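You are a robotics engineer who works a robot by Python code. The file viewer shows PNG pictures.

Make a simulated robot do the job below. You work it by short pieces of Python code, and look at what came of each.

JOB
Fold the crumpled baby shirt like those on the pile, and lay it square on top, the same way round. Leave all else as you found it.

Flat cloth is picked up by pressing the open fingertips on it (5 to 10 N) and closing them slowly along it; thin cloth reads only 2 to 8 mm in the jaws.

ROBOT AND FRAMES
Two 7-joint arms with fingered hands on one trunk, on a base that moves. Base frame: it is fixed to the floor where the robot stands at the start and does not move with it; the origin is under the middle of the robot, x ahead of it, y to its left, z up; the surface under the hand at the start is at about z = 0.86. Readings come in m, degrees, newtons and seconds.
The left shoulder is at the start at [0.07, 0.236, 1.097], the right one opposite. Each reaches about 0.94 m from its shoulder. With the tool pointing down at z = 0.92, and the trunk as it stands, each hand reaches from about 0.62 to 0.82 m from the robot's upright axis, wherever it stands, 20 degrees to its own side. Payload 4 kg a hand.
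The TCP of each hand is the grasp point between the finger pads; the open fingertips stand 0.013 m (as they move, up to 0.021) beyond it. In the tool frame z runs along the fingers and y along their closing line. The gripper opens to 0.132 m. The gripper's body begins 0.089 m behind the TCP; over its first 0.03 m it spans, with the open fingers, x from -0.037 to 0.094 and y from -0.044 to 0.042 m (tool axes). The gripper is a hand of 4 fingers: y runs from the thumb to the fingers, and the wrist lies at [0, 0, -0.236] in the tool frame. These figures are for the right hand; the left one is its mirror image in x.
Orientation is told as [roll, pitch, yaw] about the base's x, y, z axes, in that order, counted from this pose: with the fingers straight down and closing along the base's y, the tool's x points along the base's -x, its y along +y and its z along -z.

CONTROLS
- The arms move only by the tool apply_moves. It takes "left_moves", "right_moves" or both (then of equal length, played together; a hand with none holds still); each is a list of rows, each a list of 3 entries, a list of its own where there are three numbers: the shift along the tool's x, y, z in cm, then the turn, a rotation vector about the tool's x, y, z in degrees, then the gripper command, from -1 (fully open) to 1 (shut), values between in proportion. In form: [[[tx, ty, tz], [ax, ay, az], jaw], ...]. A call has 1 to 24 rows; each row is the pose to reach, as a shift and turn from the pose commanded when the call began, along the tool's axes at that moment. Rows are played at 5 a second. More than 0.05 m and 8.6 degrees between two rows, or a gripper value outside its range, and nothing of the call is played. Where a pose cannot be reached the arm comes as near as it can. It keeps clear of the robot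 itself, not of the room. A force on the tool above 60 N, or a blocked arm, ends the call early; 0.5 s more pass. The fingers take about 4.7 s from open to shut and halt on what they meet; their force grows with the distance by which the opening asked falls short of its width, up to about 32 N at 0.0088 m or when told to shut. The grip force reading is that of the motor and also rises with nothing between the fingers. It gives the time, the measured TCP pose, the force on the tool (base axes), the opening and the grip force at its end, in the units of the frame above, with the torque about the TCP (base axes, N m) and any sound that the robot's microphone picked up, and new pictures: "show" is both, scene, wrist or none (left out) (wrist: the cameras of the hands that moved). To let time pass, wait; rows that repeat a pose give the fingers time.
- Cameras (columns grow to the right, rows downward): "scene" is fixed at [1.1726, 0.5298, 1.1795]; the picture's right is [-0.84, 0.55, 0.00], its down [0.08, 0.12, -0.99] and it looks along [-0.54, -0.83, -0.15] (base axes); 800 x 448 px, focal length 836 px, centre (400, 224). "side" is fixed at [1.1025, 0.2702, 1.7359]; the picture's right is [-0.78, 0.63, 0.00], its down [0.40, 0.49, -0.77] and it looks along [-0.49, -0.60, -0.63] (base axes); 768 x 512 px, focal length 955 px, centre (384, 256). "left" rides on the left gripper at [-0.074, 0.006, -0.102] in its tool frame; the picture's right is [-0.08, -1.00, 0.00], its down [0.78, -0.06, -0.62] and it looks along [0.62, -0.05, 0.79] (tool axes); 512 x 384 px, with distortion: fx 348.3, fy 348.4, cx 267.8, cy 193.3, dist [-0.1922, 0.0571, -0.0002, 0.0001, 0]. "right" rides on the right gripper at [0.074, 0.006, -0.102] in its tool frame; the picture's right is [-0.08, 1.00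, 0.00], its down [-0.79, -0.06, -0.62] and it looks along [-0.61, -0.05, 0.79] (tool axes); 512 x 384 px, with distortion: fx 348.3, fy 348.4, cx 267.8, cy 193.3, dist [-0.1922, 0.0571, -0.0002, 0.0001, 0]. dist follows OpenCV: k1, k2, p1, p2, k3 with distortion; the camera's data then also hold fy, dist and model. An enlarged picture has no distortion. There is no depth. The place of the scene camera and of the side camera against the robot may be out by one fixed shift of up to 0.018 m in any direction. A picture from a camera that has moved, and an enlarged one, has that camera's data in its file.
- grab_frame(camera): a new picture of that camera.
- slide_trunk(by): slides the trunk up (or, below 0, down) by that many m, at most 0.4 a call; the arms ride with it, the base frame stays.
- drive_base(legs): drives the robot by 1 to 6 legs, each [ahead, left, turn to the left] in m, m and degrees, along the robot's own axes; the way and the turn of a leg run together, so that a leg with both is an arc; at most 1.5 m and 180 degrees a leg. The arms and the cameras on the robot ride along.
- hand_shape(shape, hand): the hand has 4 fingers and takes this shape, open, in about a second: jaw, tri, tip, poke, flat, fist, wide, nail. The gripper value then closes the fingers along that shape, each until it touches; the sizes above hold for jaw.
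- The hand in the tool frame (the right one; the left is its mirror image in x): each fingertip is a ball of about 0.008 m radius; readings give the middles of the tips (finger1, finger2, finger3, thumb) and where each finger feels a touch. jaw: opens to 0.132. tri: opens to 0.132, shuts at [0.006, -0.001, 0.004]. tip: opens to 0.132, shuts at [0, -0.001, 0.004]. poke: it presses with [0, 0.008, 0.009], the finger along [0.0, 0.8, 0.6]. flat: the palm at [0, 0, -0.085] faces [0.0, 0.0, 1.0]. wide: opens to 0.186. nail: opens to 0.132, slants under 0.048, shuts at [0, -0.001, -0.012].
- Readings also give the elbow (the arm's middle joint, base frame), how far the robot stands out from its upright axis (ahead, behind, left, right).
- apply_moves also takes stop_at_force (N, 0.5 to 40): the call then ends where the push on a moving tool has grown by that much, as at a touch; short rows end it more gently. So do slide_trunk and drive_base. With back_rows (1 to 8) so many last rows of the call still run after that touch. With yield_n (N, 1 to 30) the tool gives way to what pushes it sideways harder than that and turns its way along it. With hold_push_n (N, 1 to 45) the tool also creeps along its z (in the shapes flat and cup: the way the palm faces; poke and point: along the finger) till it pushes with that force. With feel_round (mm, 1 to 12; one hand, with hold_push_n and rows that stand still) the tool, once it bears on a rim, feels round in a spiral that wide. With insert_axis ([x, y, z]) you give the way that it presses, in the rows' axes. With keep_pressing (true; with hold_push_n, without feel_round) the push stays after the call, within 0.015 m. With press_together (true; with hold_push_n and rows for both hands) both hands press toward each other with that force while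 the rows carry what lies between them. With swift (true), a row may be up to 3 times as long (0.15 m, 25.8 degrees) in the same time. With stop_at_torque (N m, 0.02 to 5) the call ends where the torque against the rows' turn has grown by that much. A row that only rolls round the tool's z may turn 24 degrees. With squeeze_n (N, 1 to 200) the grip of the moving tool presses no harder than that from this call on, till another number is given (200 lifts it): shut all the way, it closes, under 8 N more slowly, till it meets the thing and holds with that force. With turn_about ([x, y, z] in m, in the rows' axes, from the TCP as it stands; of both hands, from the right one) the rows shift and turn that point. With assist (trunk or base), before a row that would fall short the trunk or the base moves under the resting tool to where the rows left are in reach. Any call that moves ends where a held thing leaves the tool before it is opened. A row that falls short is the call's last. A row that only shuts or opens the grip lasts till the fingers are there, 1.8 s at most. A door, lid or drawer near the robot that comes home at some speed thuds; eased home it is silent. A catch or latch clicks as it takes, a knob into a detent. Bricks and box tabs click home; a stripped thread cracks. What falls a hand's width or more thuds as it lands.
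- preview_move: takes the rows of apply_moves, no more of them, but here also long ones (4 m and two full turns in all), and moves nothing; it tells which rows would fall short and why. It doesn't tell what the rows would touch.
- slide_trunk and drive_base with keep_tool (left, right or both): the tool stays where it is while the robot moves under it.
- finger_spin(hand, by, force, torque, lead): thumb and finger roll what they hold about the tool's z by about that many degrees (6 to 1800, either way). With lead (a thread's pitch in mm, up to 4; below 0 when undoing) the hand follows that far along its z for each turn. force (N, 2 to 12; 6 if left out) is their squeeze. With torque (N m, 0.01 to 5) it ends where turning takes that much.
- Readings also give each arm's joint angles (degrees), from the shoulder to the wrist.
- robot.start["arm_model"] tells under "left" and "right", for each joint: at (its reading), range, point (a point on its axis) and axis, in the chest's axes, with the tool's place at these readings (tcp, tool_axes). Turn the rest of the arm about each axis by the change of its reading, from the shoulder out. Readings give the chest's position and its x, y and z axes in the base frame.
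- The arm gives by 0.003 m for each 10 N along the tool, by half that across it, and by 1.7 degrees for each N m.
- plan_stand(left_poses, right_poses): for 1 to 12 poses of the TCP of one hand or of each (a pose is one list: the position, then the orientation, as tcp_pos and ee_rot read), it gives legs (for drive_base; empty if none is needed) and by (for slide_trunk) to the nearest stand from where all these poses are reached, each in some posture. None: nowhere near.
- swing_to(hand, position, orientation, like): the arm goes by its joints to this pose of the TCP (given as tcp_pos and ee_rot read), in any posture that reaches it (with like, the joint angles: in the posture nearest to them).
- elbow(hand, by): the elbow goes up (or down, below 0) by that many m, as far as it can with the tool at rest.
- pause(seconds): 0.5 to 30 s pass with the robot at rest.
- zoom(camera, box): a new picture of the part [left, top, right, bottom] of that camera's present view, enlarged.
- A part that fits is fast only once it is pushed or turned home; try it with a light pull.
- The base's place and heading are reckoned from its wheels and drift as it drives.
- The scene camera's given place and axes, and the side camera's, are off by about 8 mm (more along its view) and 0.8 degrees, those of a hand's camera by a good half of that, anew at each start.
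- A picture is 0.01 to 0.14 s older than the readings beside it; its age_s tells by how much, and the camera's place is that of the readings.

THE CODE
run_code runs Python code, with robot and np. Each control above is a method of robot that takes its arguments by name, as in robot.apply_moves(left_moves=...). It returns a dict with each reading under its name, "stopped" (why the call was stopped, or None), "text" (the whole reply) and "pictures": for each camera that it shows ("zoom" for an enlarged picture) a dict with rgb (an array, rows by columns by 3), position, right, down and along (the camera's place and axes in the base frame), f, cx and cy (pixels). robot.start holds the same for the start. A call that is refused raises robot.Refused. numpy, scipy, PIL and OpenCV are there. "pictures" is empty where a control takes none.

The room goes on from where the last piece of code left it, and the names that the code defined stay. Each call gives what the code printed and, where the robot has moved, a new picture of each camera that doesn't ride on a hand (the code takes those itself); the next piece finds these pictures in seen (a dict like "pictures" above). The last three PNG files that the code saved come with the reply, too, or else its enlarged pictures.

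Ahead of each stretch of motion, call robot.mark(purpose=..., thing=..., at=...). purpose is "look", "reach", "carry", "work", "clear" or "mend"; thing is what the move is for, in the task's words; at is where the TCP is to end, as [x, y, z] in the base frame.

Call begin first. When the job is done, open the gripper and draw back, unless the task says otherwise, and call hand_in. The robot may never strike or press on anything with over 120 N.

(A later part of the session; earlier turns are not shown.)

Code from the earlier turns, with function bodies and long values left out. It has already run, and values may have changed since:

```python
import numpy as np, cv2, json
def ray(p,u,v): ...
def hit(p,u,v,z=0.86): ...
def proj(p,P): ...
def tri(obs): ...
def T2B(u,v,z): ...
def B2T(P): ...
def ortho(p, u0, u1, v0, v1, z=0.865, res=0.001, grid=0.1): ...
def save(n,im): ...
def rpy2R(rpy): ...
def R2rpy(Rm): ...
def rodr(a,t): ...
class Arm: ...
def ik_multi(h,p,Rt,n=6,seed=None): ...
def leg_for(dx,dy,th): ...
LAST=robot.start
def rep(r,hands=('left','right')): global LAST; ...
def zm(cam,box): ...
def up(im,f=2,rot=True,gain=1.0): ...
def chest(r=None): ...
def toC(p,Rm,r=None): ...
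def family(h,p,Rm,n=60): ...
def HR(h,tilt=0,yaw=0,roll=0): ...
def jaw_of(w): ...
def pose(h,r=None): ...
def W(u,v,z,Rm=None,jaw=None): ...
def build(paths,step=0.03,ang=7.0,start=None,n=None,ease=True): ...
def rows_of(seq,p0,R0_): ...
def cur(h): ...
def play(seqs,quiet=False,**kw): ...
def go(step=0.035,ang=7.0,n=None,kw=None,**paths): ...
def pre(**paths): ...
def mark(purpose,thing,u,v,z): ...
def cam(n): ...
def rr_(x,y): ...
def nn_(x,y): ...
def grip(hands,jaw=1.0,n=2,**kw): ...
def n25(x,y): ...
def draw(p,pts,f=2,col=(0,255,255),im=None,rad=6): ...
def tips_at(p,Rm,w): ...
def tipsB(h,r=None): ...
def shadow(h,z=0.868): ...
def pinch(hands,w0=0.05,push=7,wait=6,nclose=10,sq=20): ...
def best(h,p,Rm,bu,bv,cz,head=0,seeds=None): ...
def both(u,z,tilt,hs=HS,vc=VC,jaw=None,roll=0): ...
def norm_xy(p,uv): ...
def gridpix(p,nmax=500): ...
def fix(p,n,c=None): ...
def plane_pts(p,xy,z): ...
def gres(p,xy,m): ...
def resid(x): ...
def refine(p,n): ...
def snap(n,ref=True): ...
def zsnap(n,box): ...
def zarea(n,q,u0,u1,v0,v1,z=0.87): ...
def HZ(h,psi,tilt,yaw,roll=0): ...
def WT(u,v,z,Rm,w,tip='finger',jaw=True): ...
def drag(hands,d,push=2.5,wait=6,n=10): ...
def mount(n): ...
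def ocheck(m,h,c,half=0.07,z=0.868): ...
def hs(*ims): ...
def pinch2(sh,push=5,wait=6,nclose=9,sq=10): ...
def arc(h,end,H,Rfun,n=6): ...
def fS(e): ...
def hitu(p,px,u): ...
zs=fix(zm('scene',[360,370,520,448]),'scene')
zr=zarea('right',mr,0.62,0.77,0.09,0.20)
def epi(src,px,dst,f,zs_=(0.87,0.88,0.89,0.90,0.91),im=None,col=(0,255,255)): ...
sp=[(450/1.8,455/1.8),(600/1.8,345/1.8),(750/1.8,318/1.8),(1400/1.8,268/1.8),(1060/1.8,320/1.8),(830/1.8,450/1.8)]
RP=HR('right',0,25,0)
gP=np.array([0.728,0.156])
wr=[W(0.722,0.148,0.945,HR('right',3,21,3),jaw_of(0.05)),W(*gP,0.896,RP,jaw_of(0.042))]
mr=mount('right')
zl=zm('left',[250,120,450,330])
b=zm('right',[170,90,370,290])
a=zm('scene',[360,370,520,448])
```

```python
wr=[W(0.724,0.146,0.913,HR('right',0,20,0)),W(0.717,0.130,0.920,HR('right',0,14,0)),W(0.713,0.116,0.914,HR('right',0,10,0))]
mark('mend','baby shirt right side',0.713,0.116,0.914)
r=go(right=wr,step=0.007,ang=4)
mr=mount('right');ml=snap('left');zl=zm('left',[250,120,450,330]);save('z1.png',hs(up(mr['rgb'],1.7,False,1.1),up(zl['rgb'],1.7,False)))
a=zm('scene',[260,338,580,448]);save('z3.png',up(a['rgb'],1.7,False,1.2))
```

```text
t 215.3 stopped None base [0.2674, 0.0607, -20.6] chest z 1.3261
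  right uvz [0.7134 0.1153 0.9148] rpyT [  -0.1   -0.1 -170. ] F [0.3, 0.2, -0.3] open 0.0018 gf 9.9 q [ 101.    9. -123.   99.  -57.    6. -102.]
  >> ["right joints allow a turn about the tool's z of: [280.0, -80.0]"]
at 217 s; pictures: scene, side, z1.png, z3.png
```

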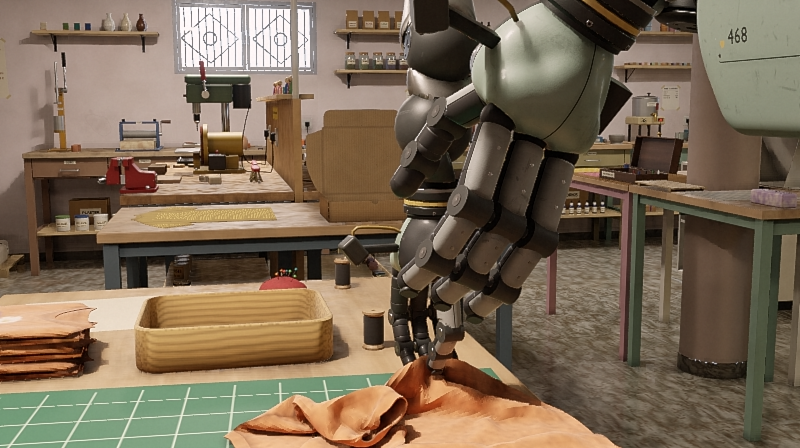

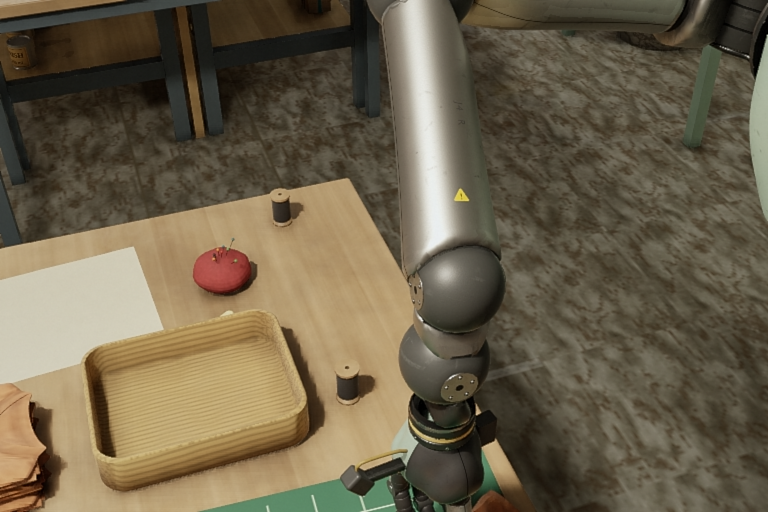

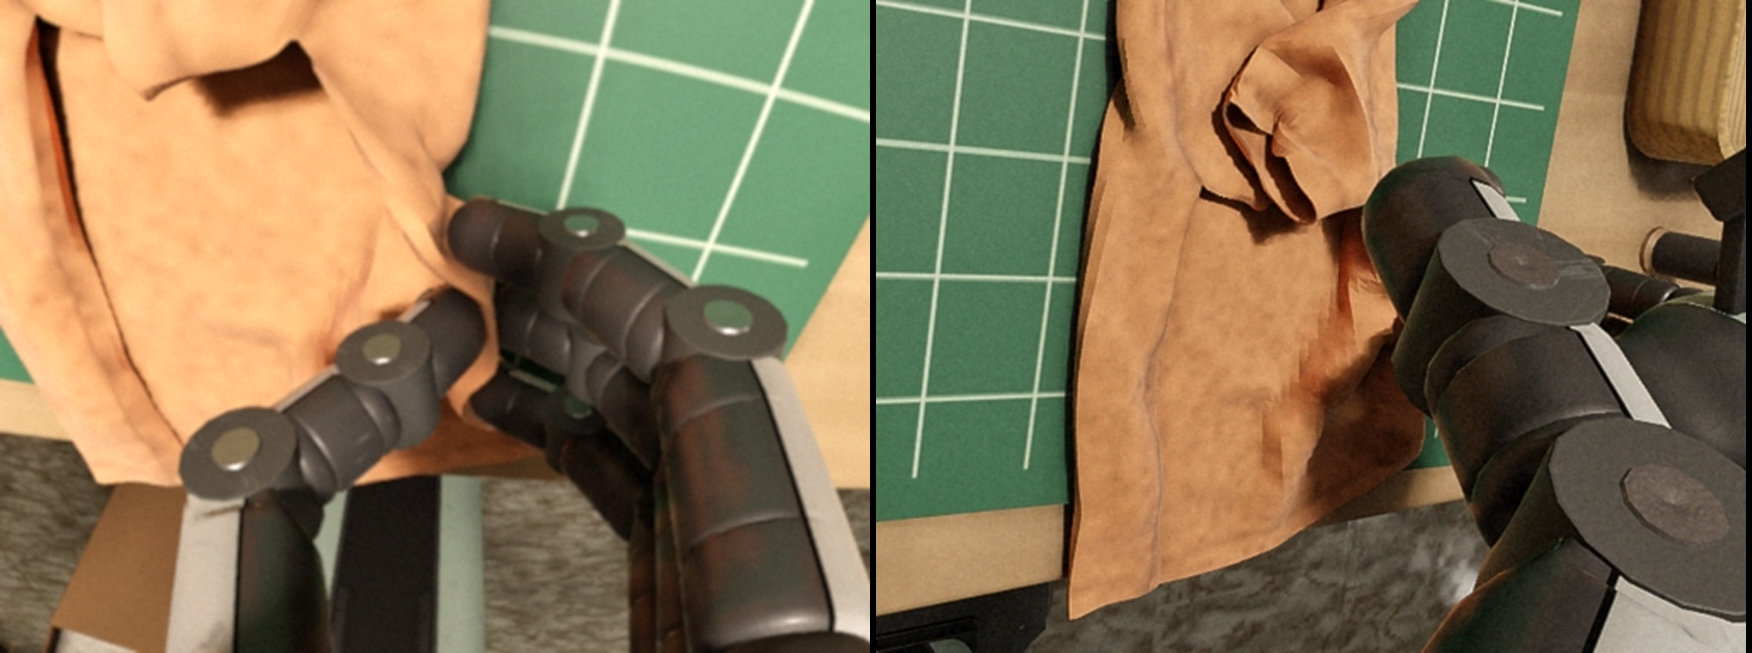

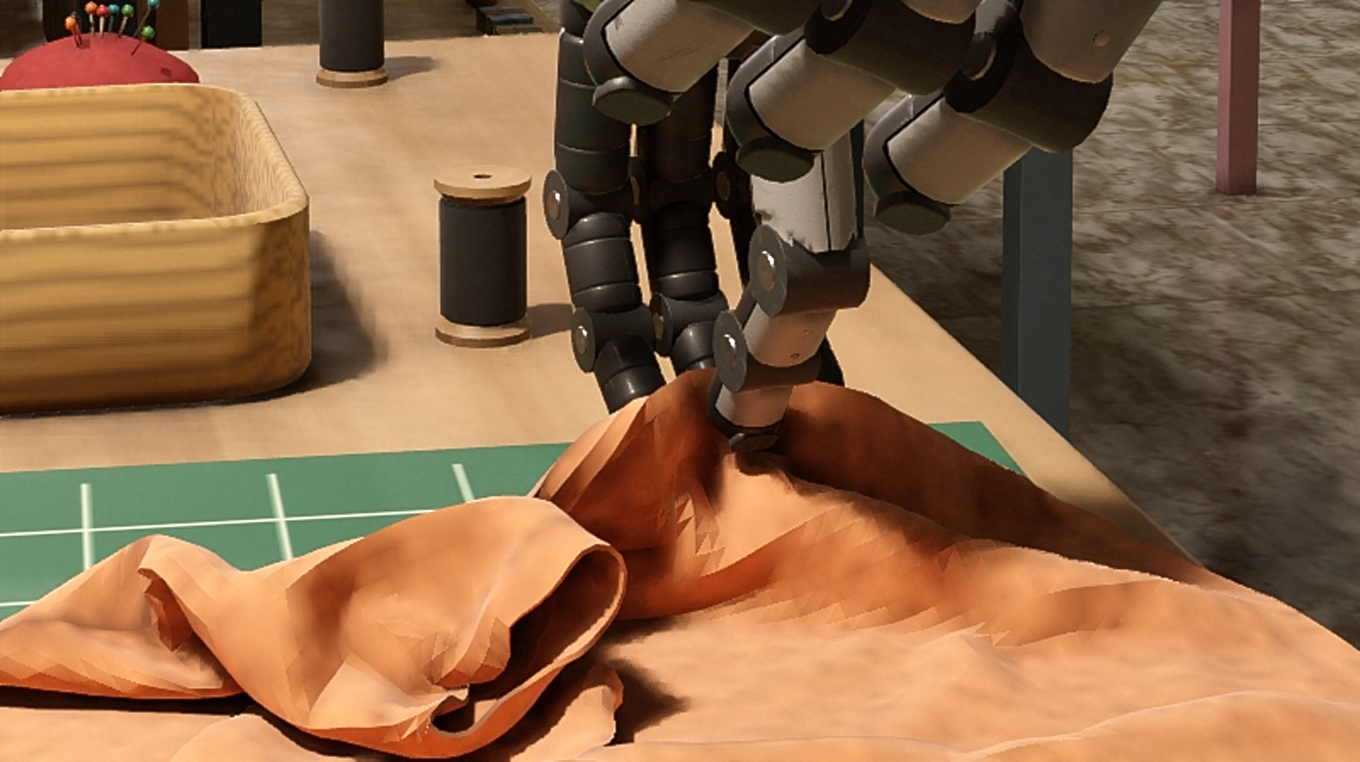

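```python
wr=[W(0.714,0.106,0.909,HR('right',0,10,0)),W(0.715,0.098,0.902,HR('right',0,10,-3))]
mark('mend','baby shirt right side',0.715,0.098,0.902)
r=go(right=wr,step=0.006,ang=4)
mr=mount('right');ml=snap('left');zl=zm('left',[250,80,450,330]);save('z1.png',hs(up(mr['rgb'],1.7,False,1.1),up(zl['rgb'],1.7,False)))
a=zm('scene',[260,338,580,448]);save('z3.png',up(a['rgb'],1.7,False,1.2))
save('o1.png',hs(ortho(ml,0.57,0.94,0.04,0.30,z=0.87,res=0.0005,grid=0.02),ortho(mr,0.57,0.94,0.04,0.30,z=0.872,res=0.0005,grid=0.02)))
```

```text
t 218.6 stopped None base [0.2674, 0.0607, -20.6] chest z 1.3261
  right uvz [0.7148 0.0983 0.9012] rpyT [   2.9   -0.5 -169.9] F [0.2, 0.3, -0.2] open 0.0018 gf 10.5 q [ 100.    8. -125.   98.  -58.    6. -102.]
  >> ["right joints allow a turn about the tool's z of: [280.0, -80.0]"]
at 219 s; pictures: scene, side, z1.png, z3.png, o1.png
```

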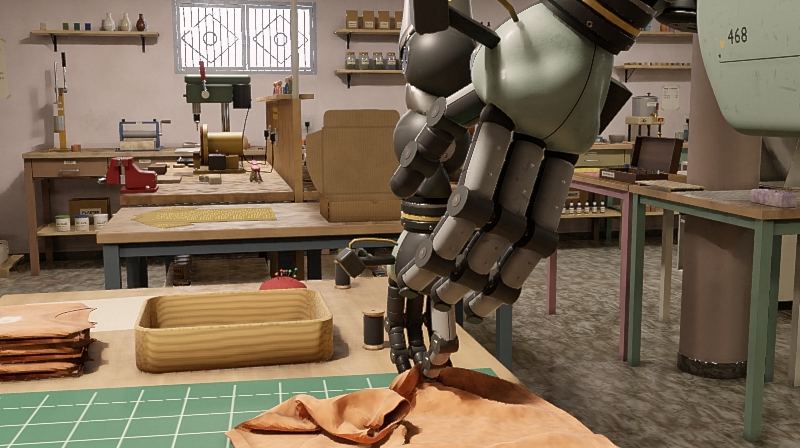

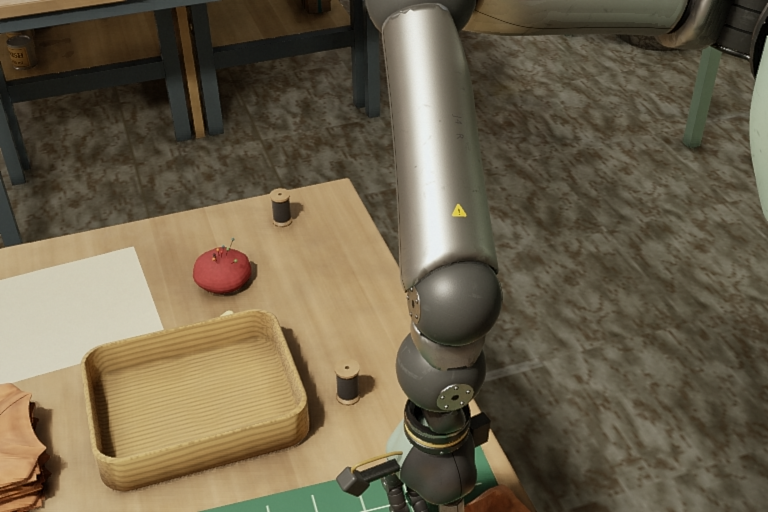

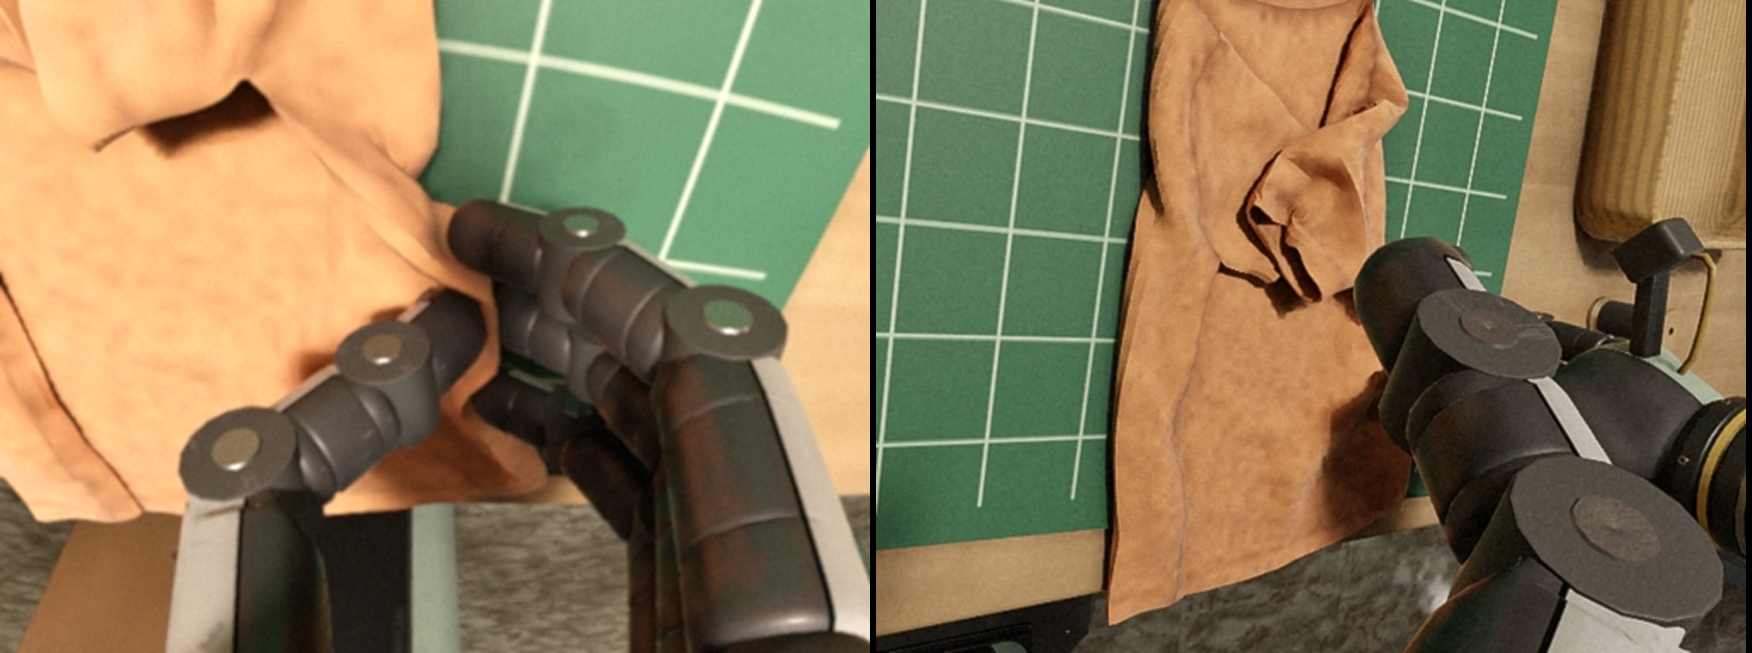

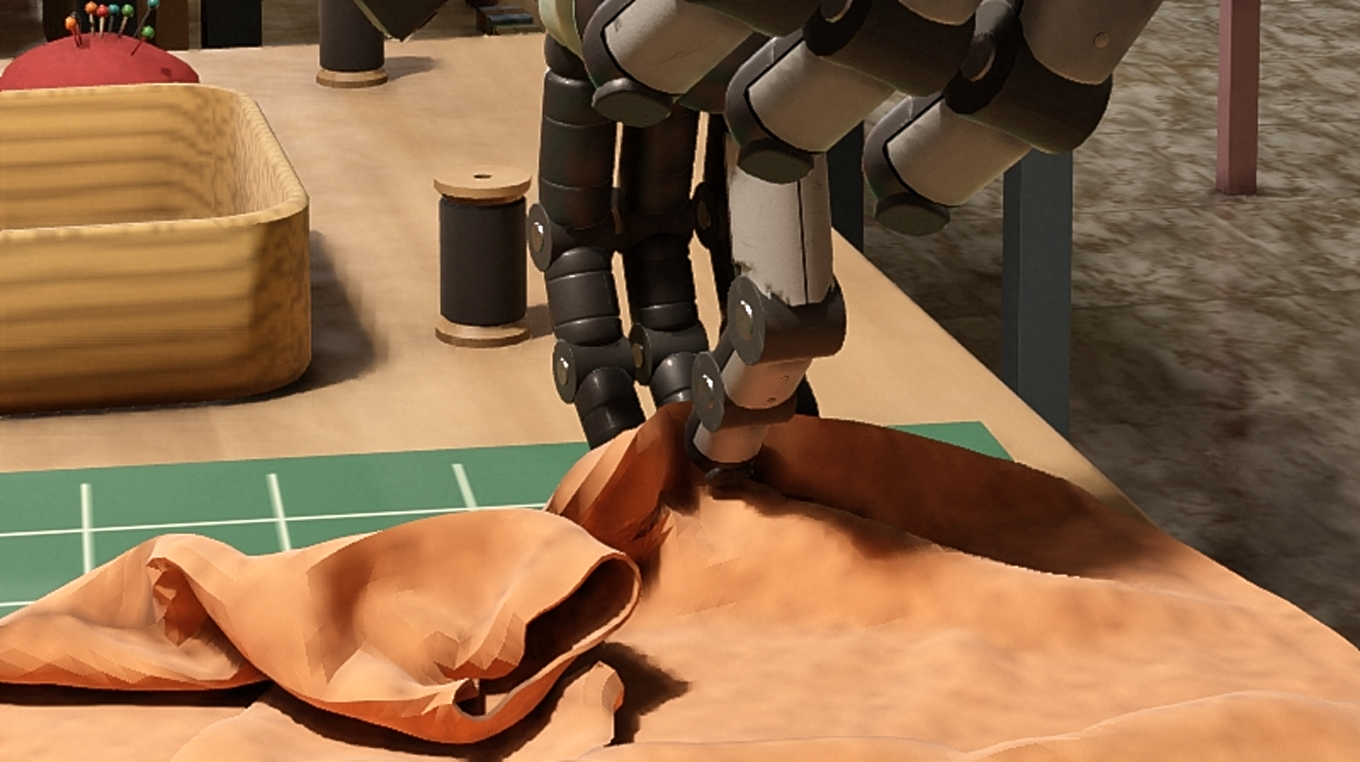

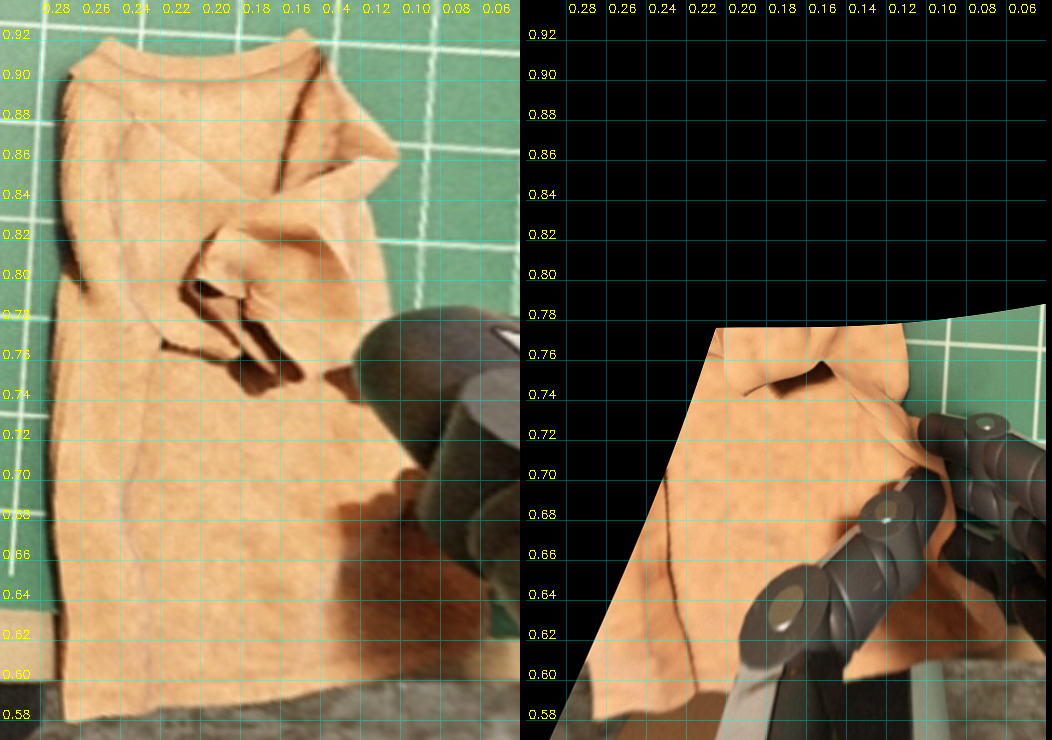

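```python
wr=[W(0.714,0.108,0.915,HR('right',-3,4,-7)),W(0.714,0.126,0.922,HR('right',-6,-4,-12)),W(0.714,0.142,0.920,HR('right',-8,-10,-15))]
pre(right=wr+[W(0.714,0.172,0.895,HR('right',-4,-10,-17))])
mark('work','baby shirt right side',0.714,0.142,0.920)
r=go(right=wr,step=0.007,ang=4)
mr=mount('right');ml=snap('left');zl=zm('left',[250,80,450,330]);save('z1.png',hs(up(mr['rgb'],1.7,False,1.1),up(zl['rgb'],1.7,False)))
a=zm('scene',[260,338,580,448]);save('z3.png',up(a['rgb'],1.7,False,1.2))
```

```text
preview: every row is in reach
right fingertips at the last pose, as now bent (base frame): [[0.747, -0.099, 0.892], [0.724, -0.093, 0.893], [0.707, -0.076, 0.894], [0.733, -0.078, 0.892]]
t 221.0 stopped None base [0.2674, 0.0607, -20.6] chest z 1.3259
  right uvz [0.7146 0.1422 0.9206] rpyT [ 16.4  -4.8 168.2] F [-0.2, 0.3, 0.4] open 0.0018 gf 10.0 q [  98.  -10. -123.   76.  -74.   22.  -87.]
  >> ["right joints allow a turn about the tool's z of: [260.0, -100.0]"]
at 221 s; pictures: scene, side, z1.png, z3.png
```

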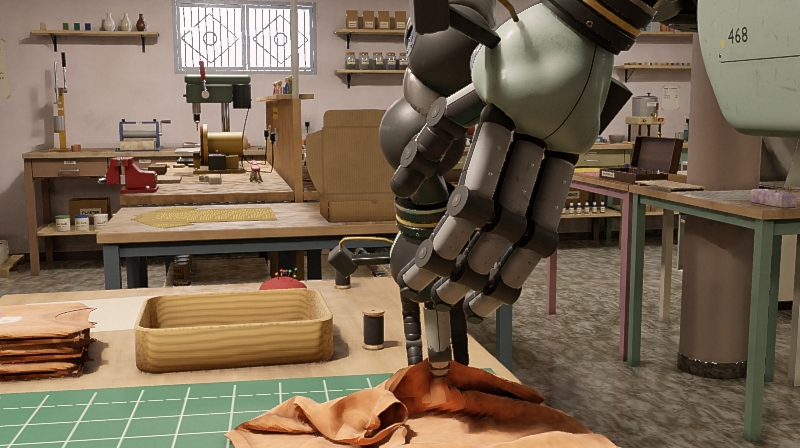

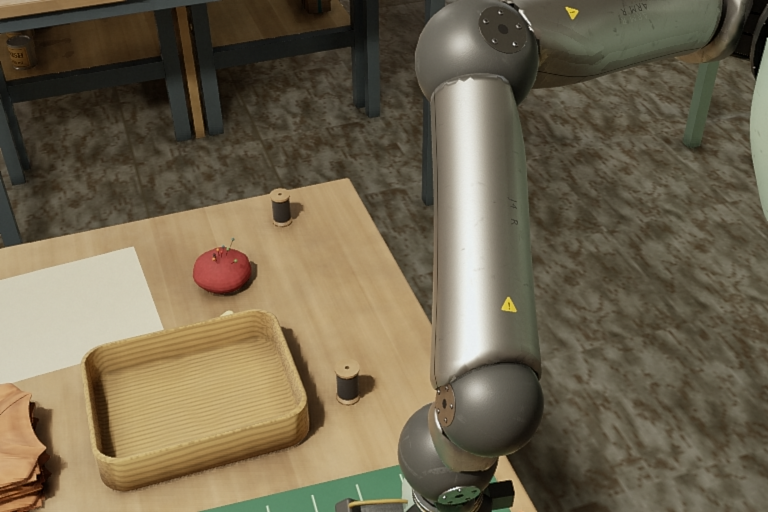

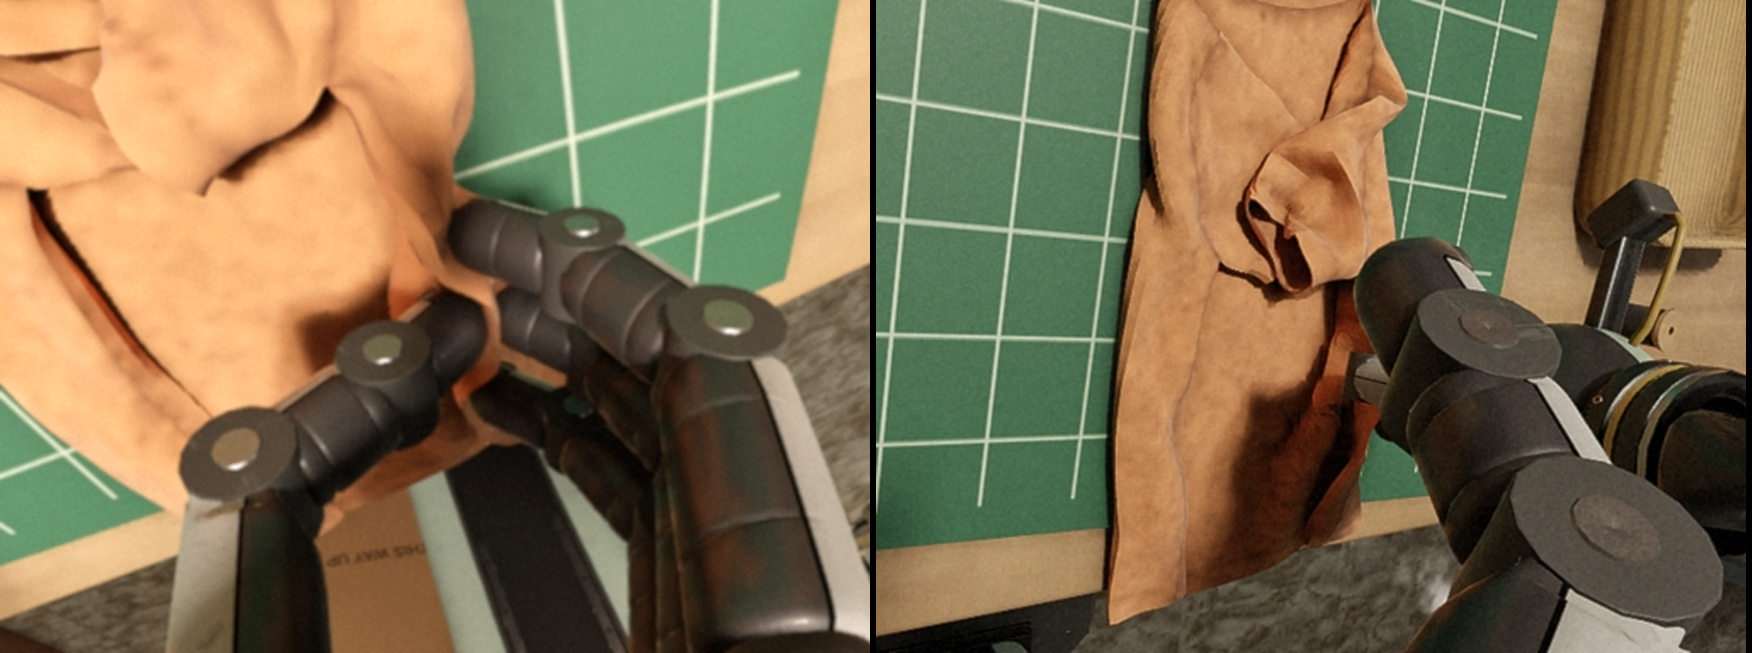

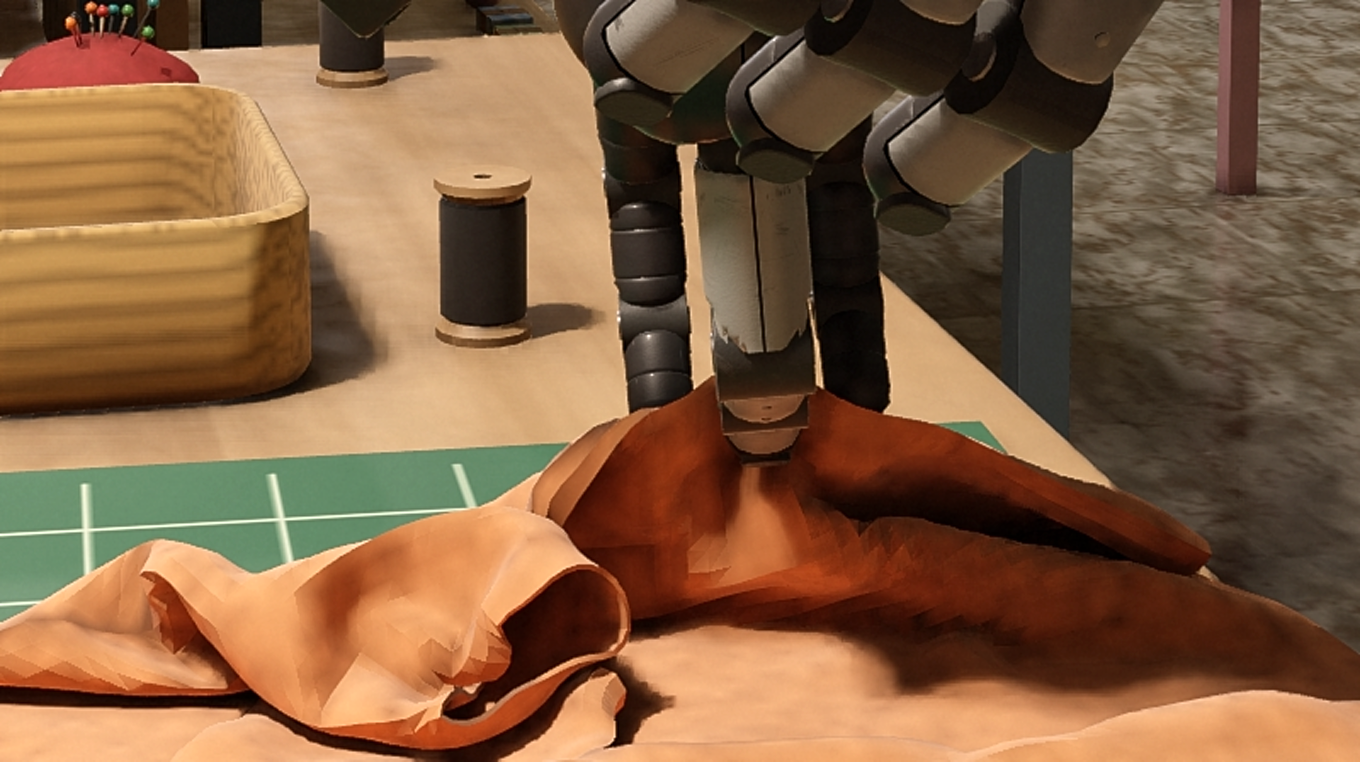

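```python
wr=[W(0.714,0.156,0.927,HR('right',-6,-10,-16)),W(0.714,0.174,0.920,HR('right',-4,-10,-16))]
mark('work','baby shirt right side',0.714,0.174,0.920)
r=go(right=wr,step=0.007,ang=4)
mr=mount('right');ml=snap('left');zl=zm('left',[250,80,450,330]);save('z1.png',hs(up(mr['rgb'],1.7,False,1.1),up(zl['rgb'],1.7,False,1.2)))
a=zm('scene',[260,338,580,448]);save('z3.png',up(a['rgb'],1.7,False,1.3))
```

```text
t 222.5 stopped None base [0.2674, 0.0607, -20.6] chest z 1.3259
  right uvz [0.7141 0.1737 0.9197] rpyT [ 16.3  -1.2 169.2] F [0.1, 0.1, -0.4] open 0.0018 gf 9.9 q [  98.  -15. -123.   73.  -75.   20.  -85.]
  >> ["right joints allow a turn about the tool's z of: [260.0, -100.0]"]
at 223 s; pictures: scene, side, z1.png, z3.png
```

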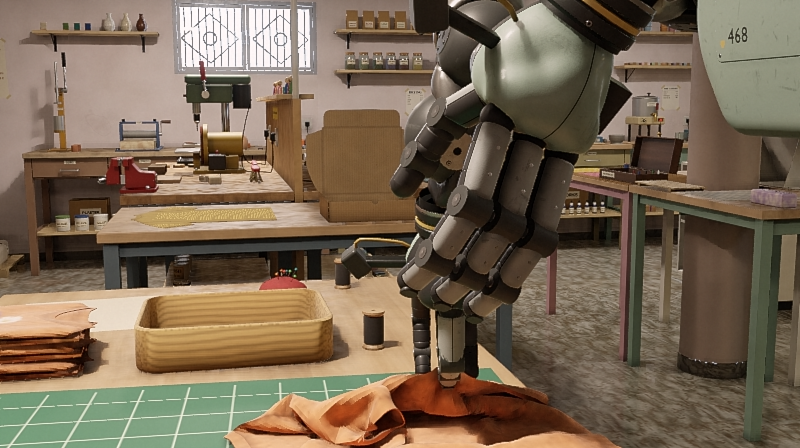

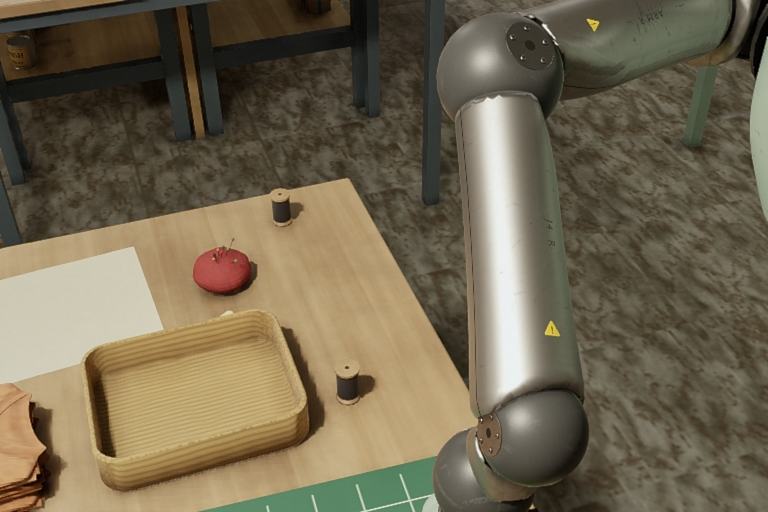

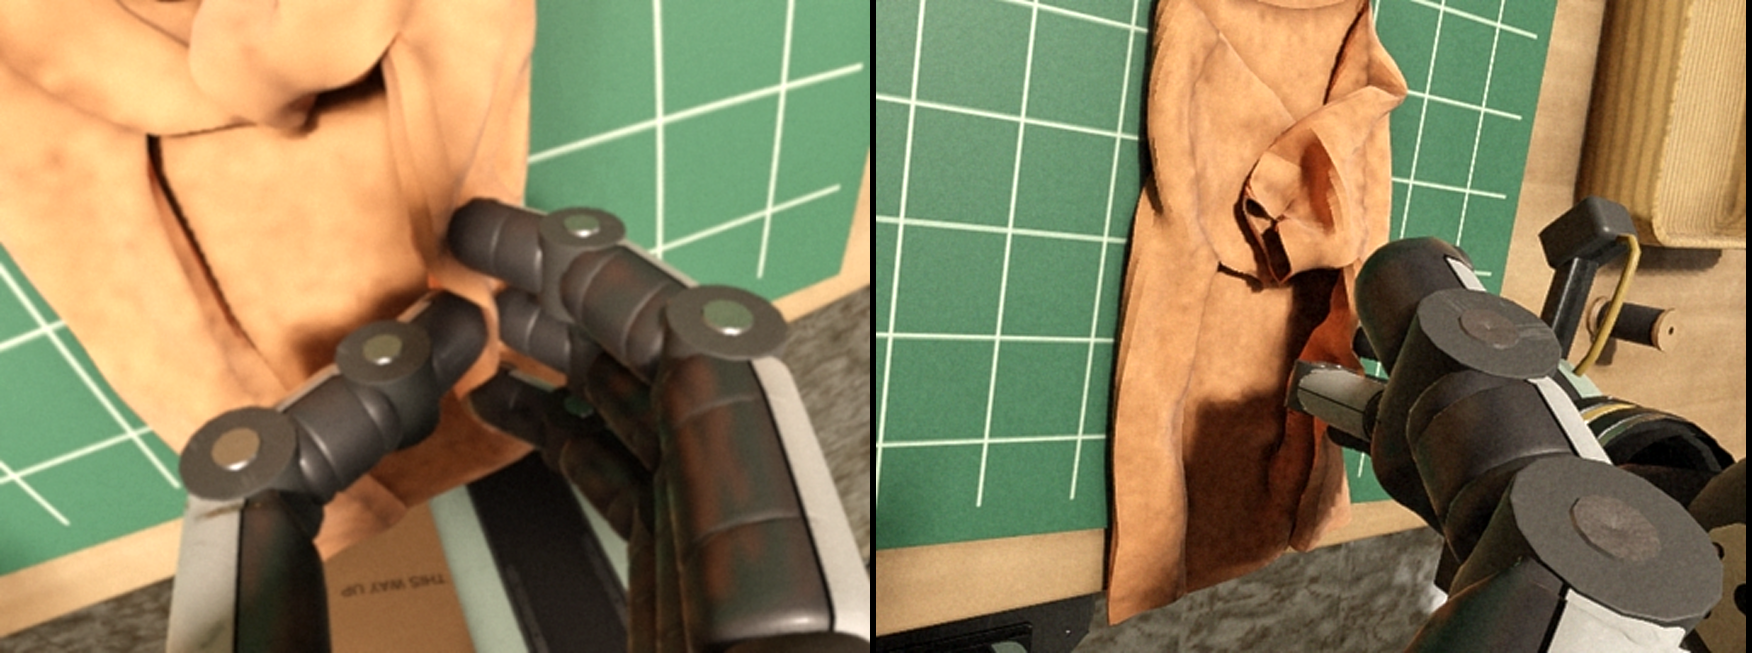

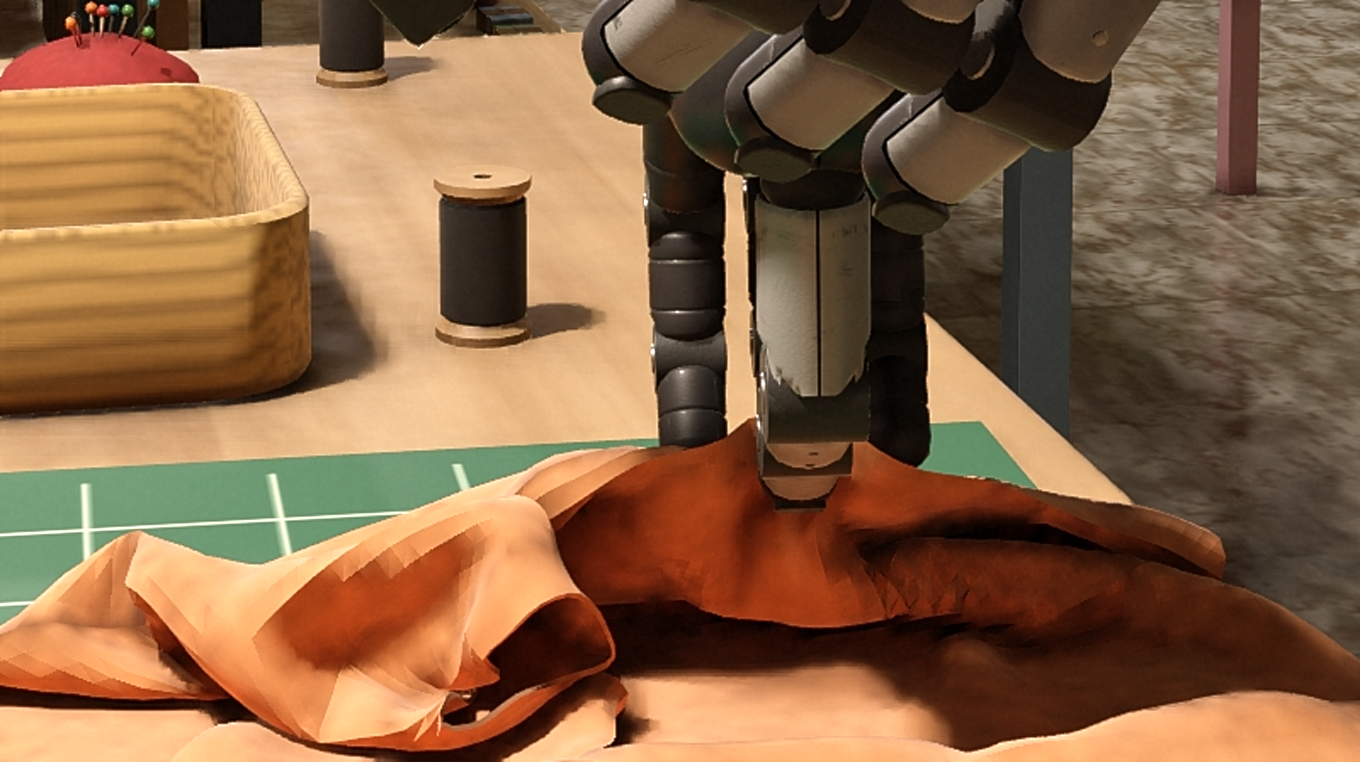

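```python
print(LAST['left_joint angles'],LAST['left_elbow'],LAST['right_elbow'])
sdl=[[115,40,-114,130,-55,0,60],[100,20,-115,110,-60,0,70]]
for (u,v,z) in [(0.62,0.10,0.89),(0.615,0.18,0.89)]:
  for tilt,roll in [(0,-25),(10,-25),(20,-25),(10,-10),(10,-40),(20,-40)]:
    print(v,tilt,roll,best('left',T2B(u,v,z),HR('left',tilt,180,roll),0.230,0.148,1.326,seeds=sdl))
wl=[W(0.72,0.36,1.08,HR('left',20,70,-25),jaw_of(0.08)),W(0.63,0.28,1.03,HR('left',12,140,-25),jaw_of(0.06)),W(0.605,0.21,0.97,HR('left',10,180,-28),jaw_of(0.045))]
wr=[W(0.714,0.156,0.925,HR('right',-8,-8,-10)),W(0.713,0.138,0.922,HR('right',-10,-4,-3)),W(0.712,0.124,0.918,HR('right',-12,0,4))]
pre(left=wl+[W(0.615,0.13,0.89,HR('left',10,180,-28)),W(0.615,0.095,0.895,HR('left',10,180,-28)),W(0.612,0.175,0.89,HR('left',10,180,-40))],right=wr+[wr[-1],W(0.712,0.10,0.9,HR('right',-12,0,4)),W(0.708,0.175,0.892,HR('right',-12,0,-10))])
```

```text
[117.6, 74.9, -117.4, 119.9, -48.5, 1.5, -127.1] [0.6391, 0.5219, 1.3679] [0.6011, -0.1971, 1.3541]
0.1 0 -25 (31, array([  75,   26, -103,  113,  -52,  -16,   79]))
0.1 10 -25 (25, array([  73,   26, -104,  119,  -50,  -32,   82]))
0.1 20 -25 (21, array([  71,   24, -106,  123,  -49,  -48,   83]))
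0.1 10 -10 (21, array([  86,    8, -112,  113,  -63,  -24,  102]))
0.1 10 -40 (23, array([  63,   39, -101,  121,  -29,  -27,   59]))
0.1 20 -40 (20, array([  59,   39, -104,  124,  -16,  -41,   50]))
0.18 0 -25 (24, array([  75,   40, -103,  120,  -51,  -15,   71]))
0.18 10 -25 (18, array([  72,   41, -104,  126,  -47,  -30,   72]))
0.18 20 -25 (13, array([  68,   42, -105,  131,  -41,  -46,   68]))
0.18 10 -10 (21, array([  85,   23, -112,  123,  -62,  -28,   96]))
0.18 10 -40 (19, array([  62,   53, -102,  125,  -26,  -20,   51]))
0.18 20 -40 (15, array([  57,   55, -104,  129,  -13,  -33,   42]))
preview: left hand would fall short: row 3, 4, 5, 6 (row 3: joint 4, 5 at its end (1 is at the shoulder); short by 0.083 m and 277.0 degrees; another posture of the arm reaches the last pose; with assist the robot looks for a place from which the rows are in reach)
left fingertips at the last pose, as now bent (base frame): [[0.598, -0.085, 0.92], [0.62, -0.09, 0.923], [0.642, -0.095, 0.926], [0.65, -0.005, 0.849]]
right fingertips at the last pose, as now bent (base frame): [[0.743, -0.09, 0.884], [0.72, -0.088, 0.888], [0.702, -0.074, 0.895], [0.726, -0.072, 0.889]]
at 223 s; pictures: scene, side
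```

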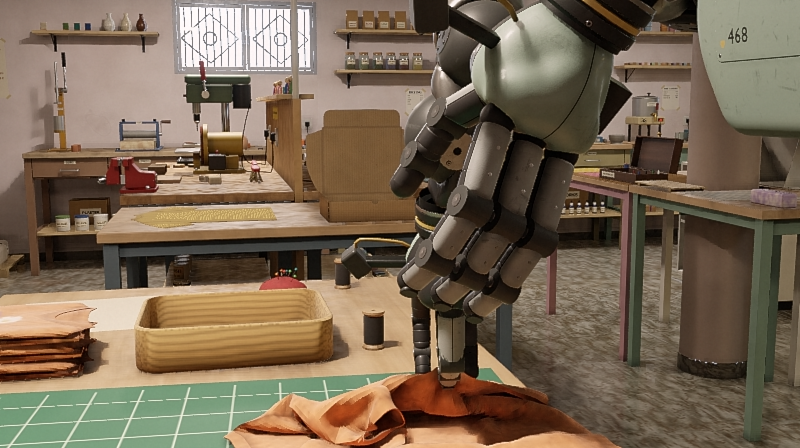

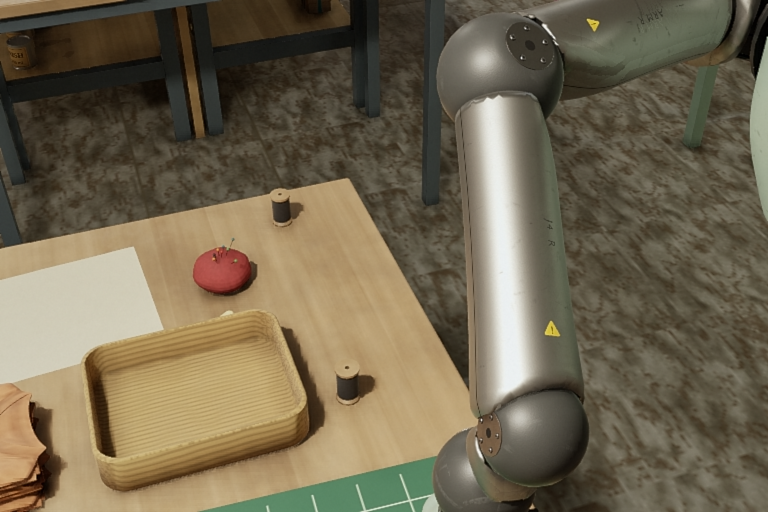

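```python
wl=[W(0.745,0.38,1.06,HR('left',20,65,-25),jaw_of(0.08)),W(0.67,0.30,1.0,HR('left',12,135,-25),jaw_of(0.06)),W(0.615,0.20,0.945,HR('left',8,180,-26),jaw_of(0.045))]
for w in wl: print(best('left',w[0],w[1],0.230,0.148,1.326,seeds=[[115,60,-114,125,-50,0,-50],[100,40,-115,120,-60,0,40]]))
wr=[W(0.714,0.156,0.925,HR('right',-8,-8,-10)),W(0.712,0.136,0.922,HR('right',-10,-4,-3)),W(0.710,0.118,0.916,HR('right',-12,0,4))]
pre(left=wl[:2],right=wr[:2])
mark('mend','baby shirt right side',0.615,0.20,0.945)
r=go(left=wl,right=wr,step=0.02,ang=7.5)
mr=mount('right');ml=mount('left');save('z1.png',hs(up(ml['rgb'],1.7,True,1.1),up(mr['rgb'],1.7,False,1.1)))
a=zm('scene',[360,338,620,448]);save('z3.png',up(a['rgb'],1.7,False,1.3))
save('o1.png',hs(ortho(ml,0.57,0.77,0.04,0.24,z=0.878,res=0.0003,grid=0.02),ortho(mr,0.57,0.77,0.04,0.24,z=0.878,res=0.0003,grid=0.02)))
```

```text
(20, array([  99,   72, -100,  124,  -56,    0,  -58]))
(12, array([  90,   63, -100,  132,  -55,   -8,   22]))
(12, array([  79,   46, -101,  132,  -53,  -22,   77]))
preview: every row is in reach
left fingertips at the last pose, as now bent (base frame): [[0.67, 0.044, 0.995], [0.681, 0.025, 1.004], [0.691, 0.008, 1.015], [0.785, 0.076, 0.987]]
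right fingertips at the last pose, as now bent (base frame): [[0.734, -0.129, 0.915], [0.71, -0.126, 0.917], [0.692, -0.111, 0.923], [0.717, -0.11, 0.92]]
t 229.6 stopped None base [0.2674, 0.0607, -20.6] chest z 1.3257
  left uvz [0.6152 0.1991 0.9455] rpyT [  26.1    7.1 -176.3] F [-0.1, -0.4, 0.5] open 0.0456 gf 0.0 q [  90.   45. -114.  134.  -44.  -21.   80.]
  right uvz [0.7094 0.1175 0.9162] rpyT [  -4.   -11.7 -179.3] F [-0.3, 0.1, -0.1] open 0.0018 gf 10.4 q [  98.   11. -120.   90.  -59.   20. -101.]
  >> ["left joints allow a turn about the tool's z of: [250.0, -90.0]", "right joints allow a turn about the tool's z of: [280.0, -80.0]"]
at 231 s; pictures: scene, side, z1.png, z3.png, o1.png
```

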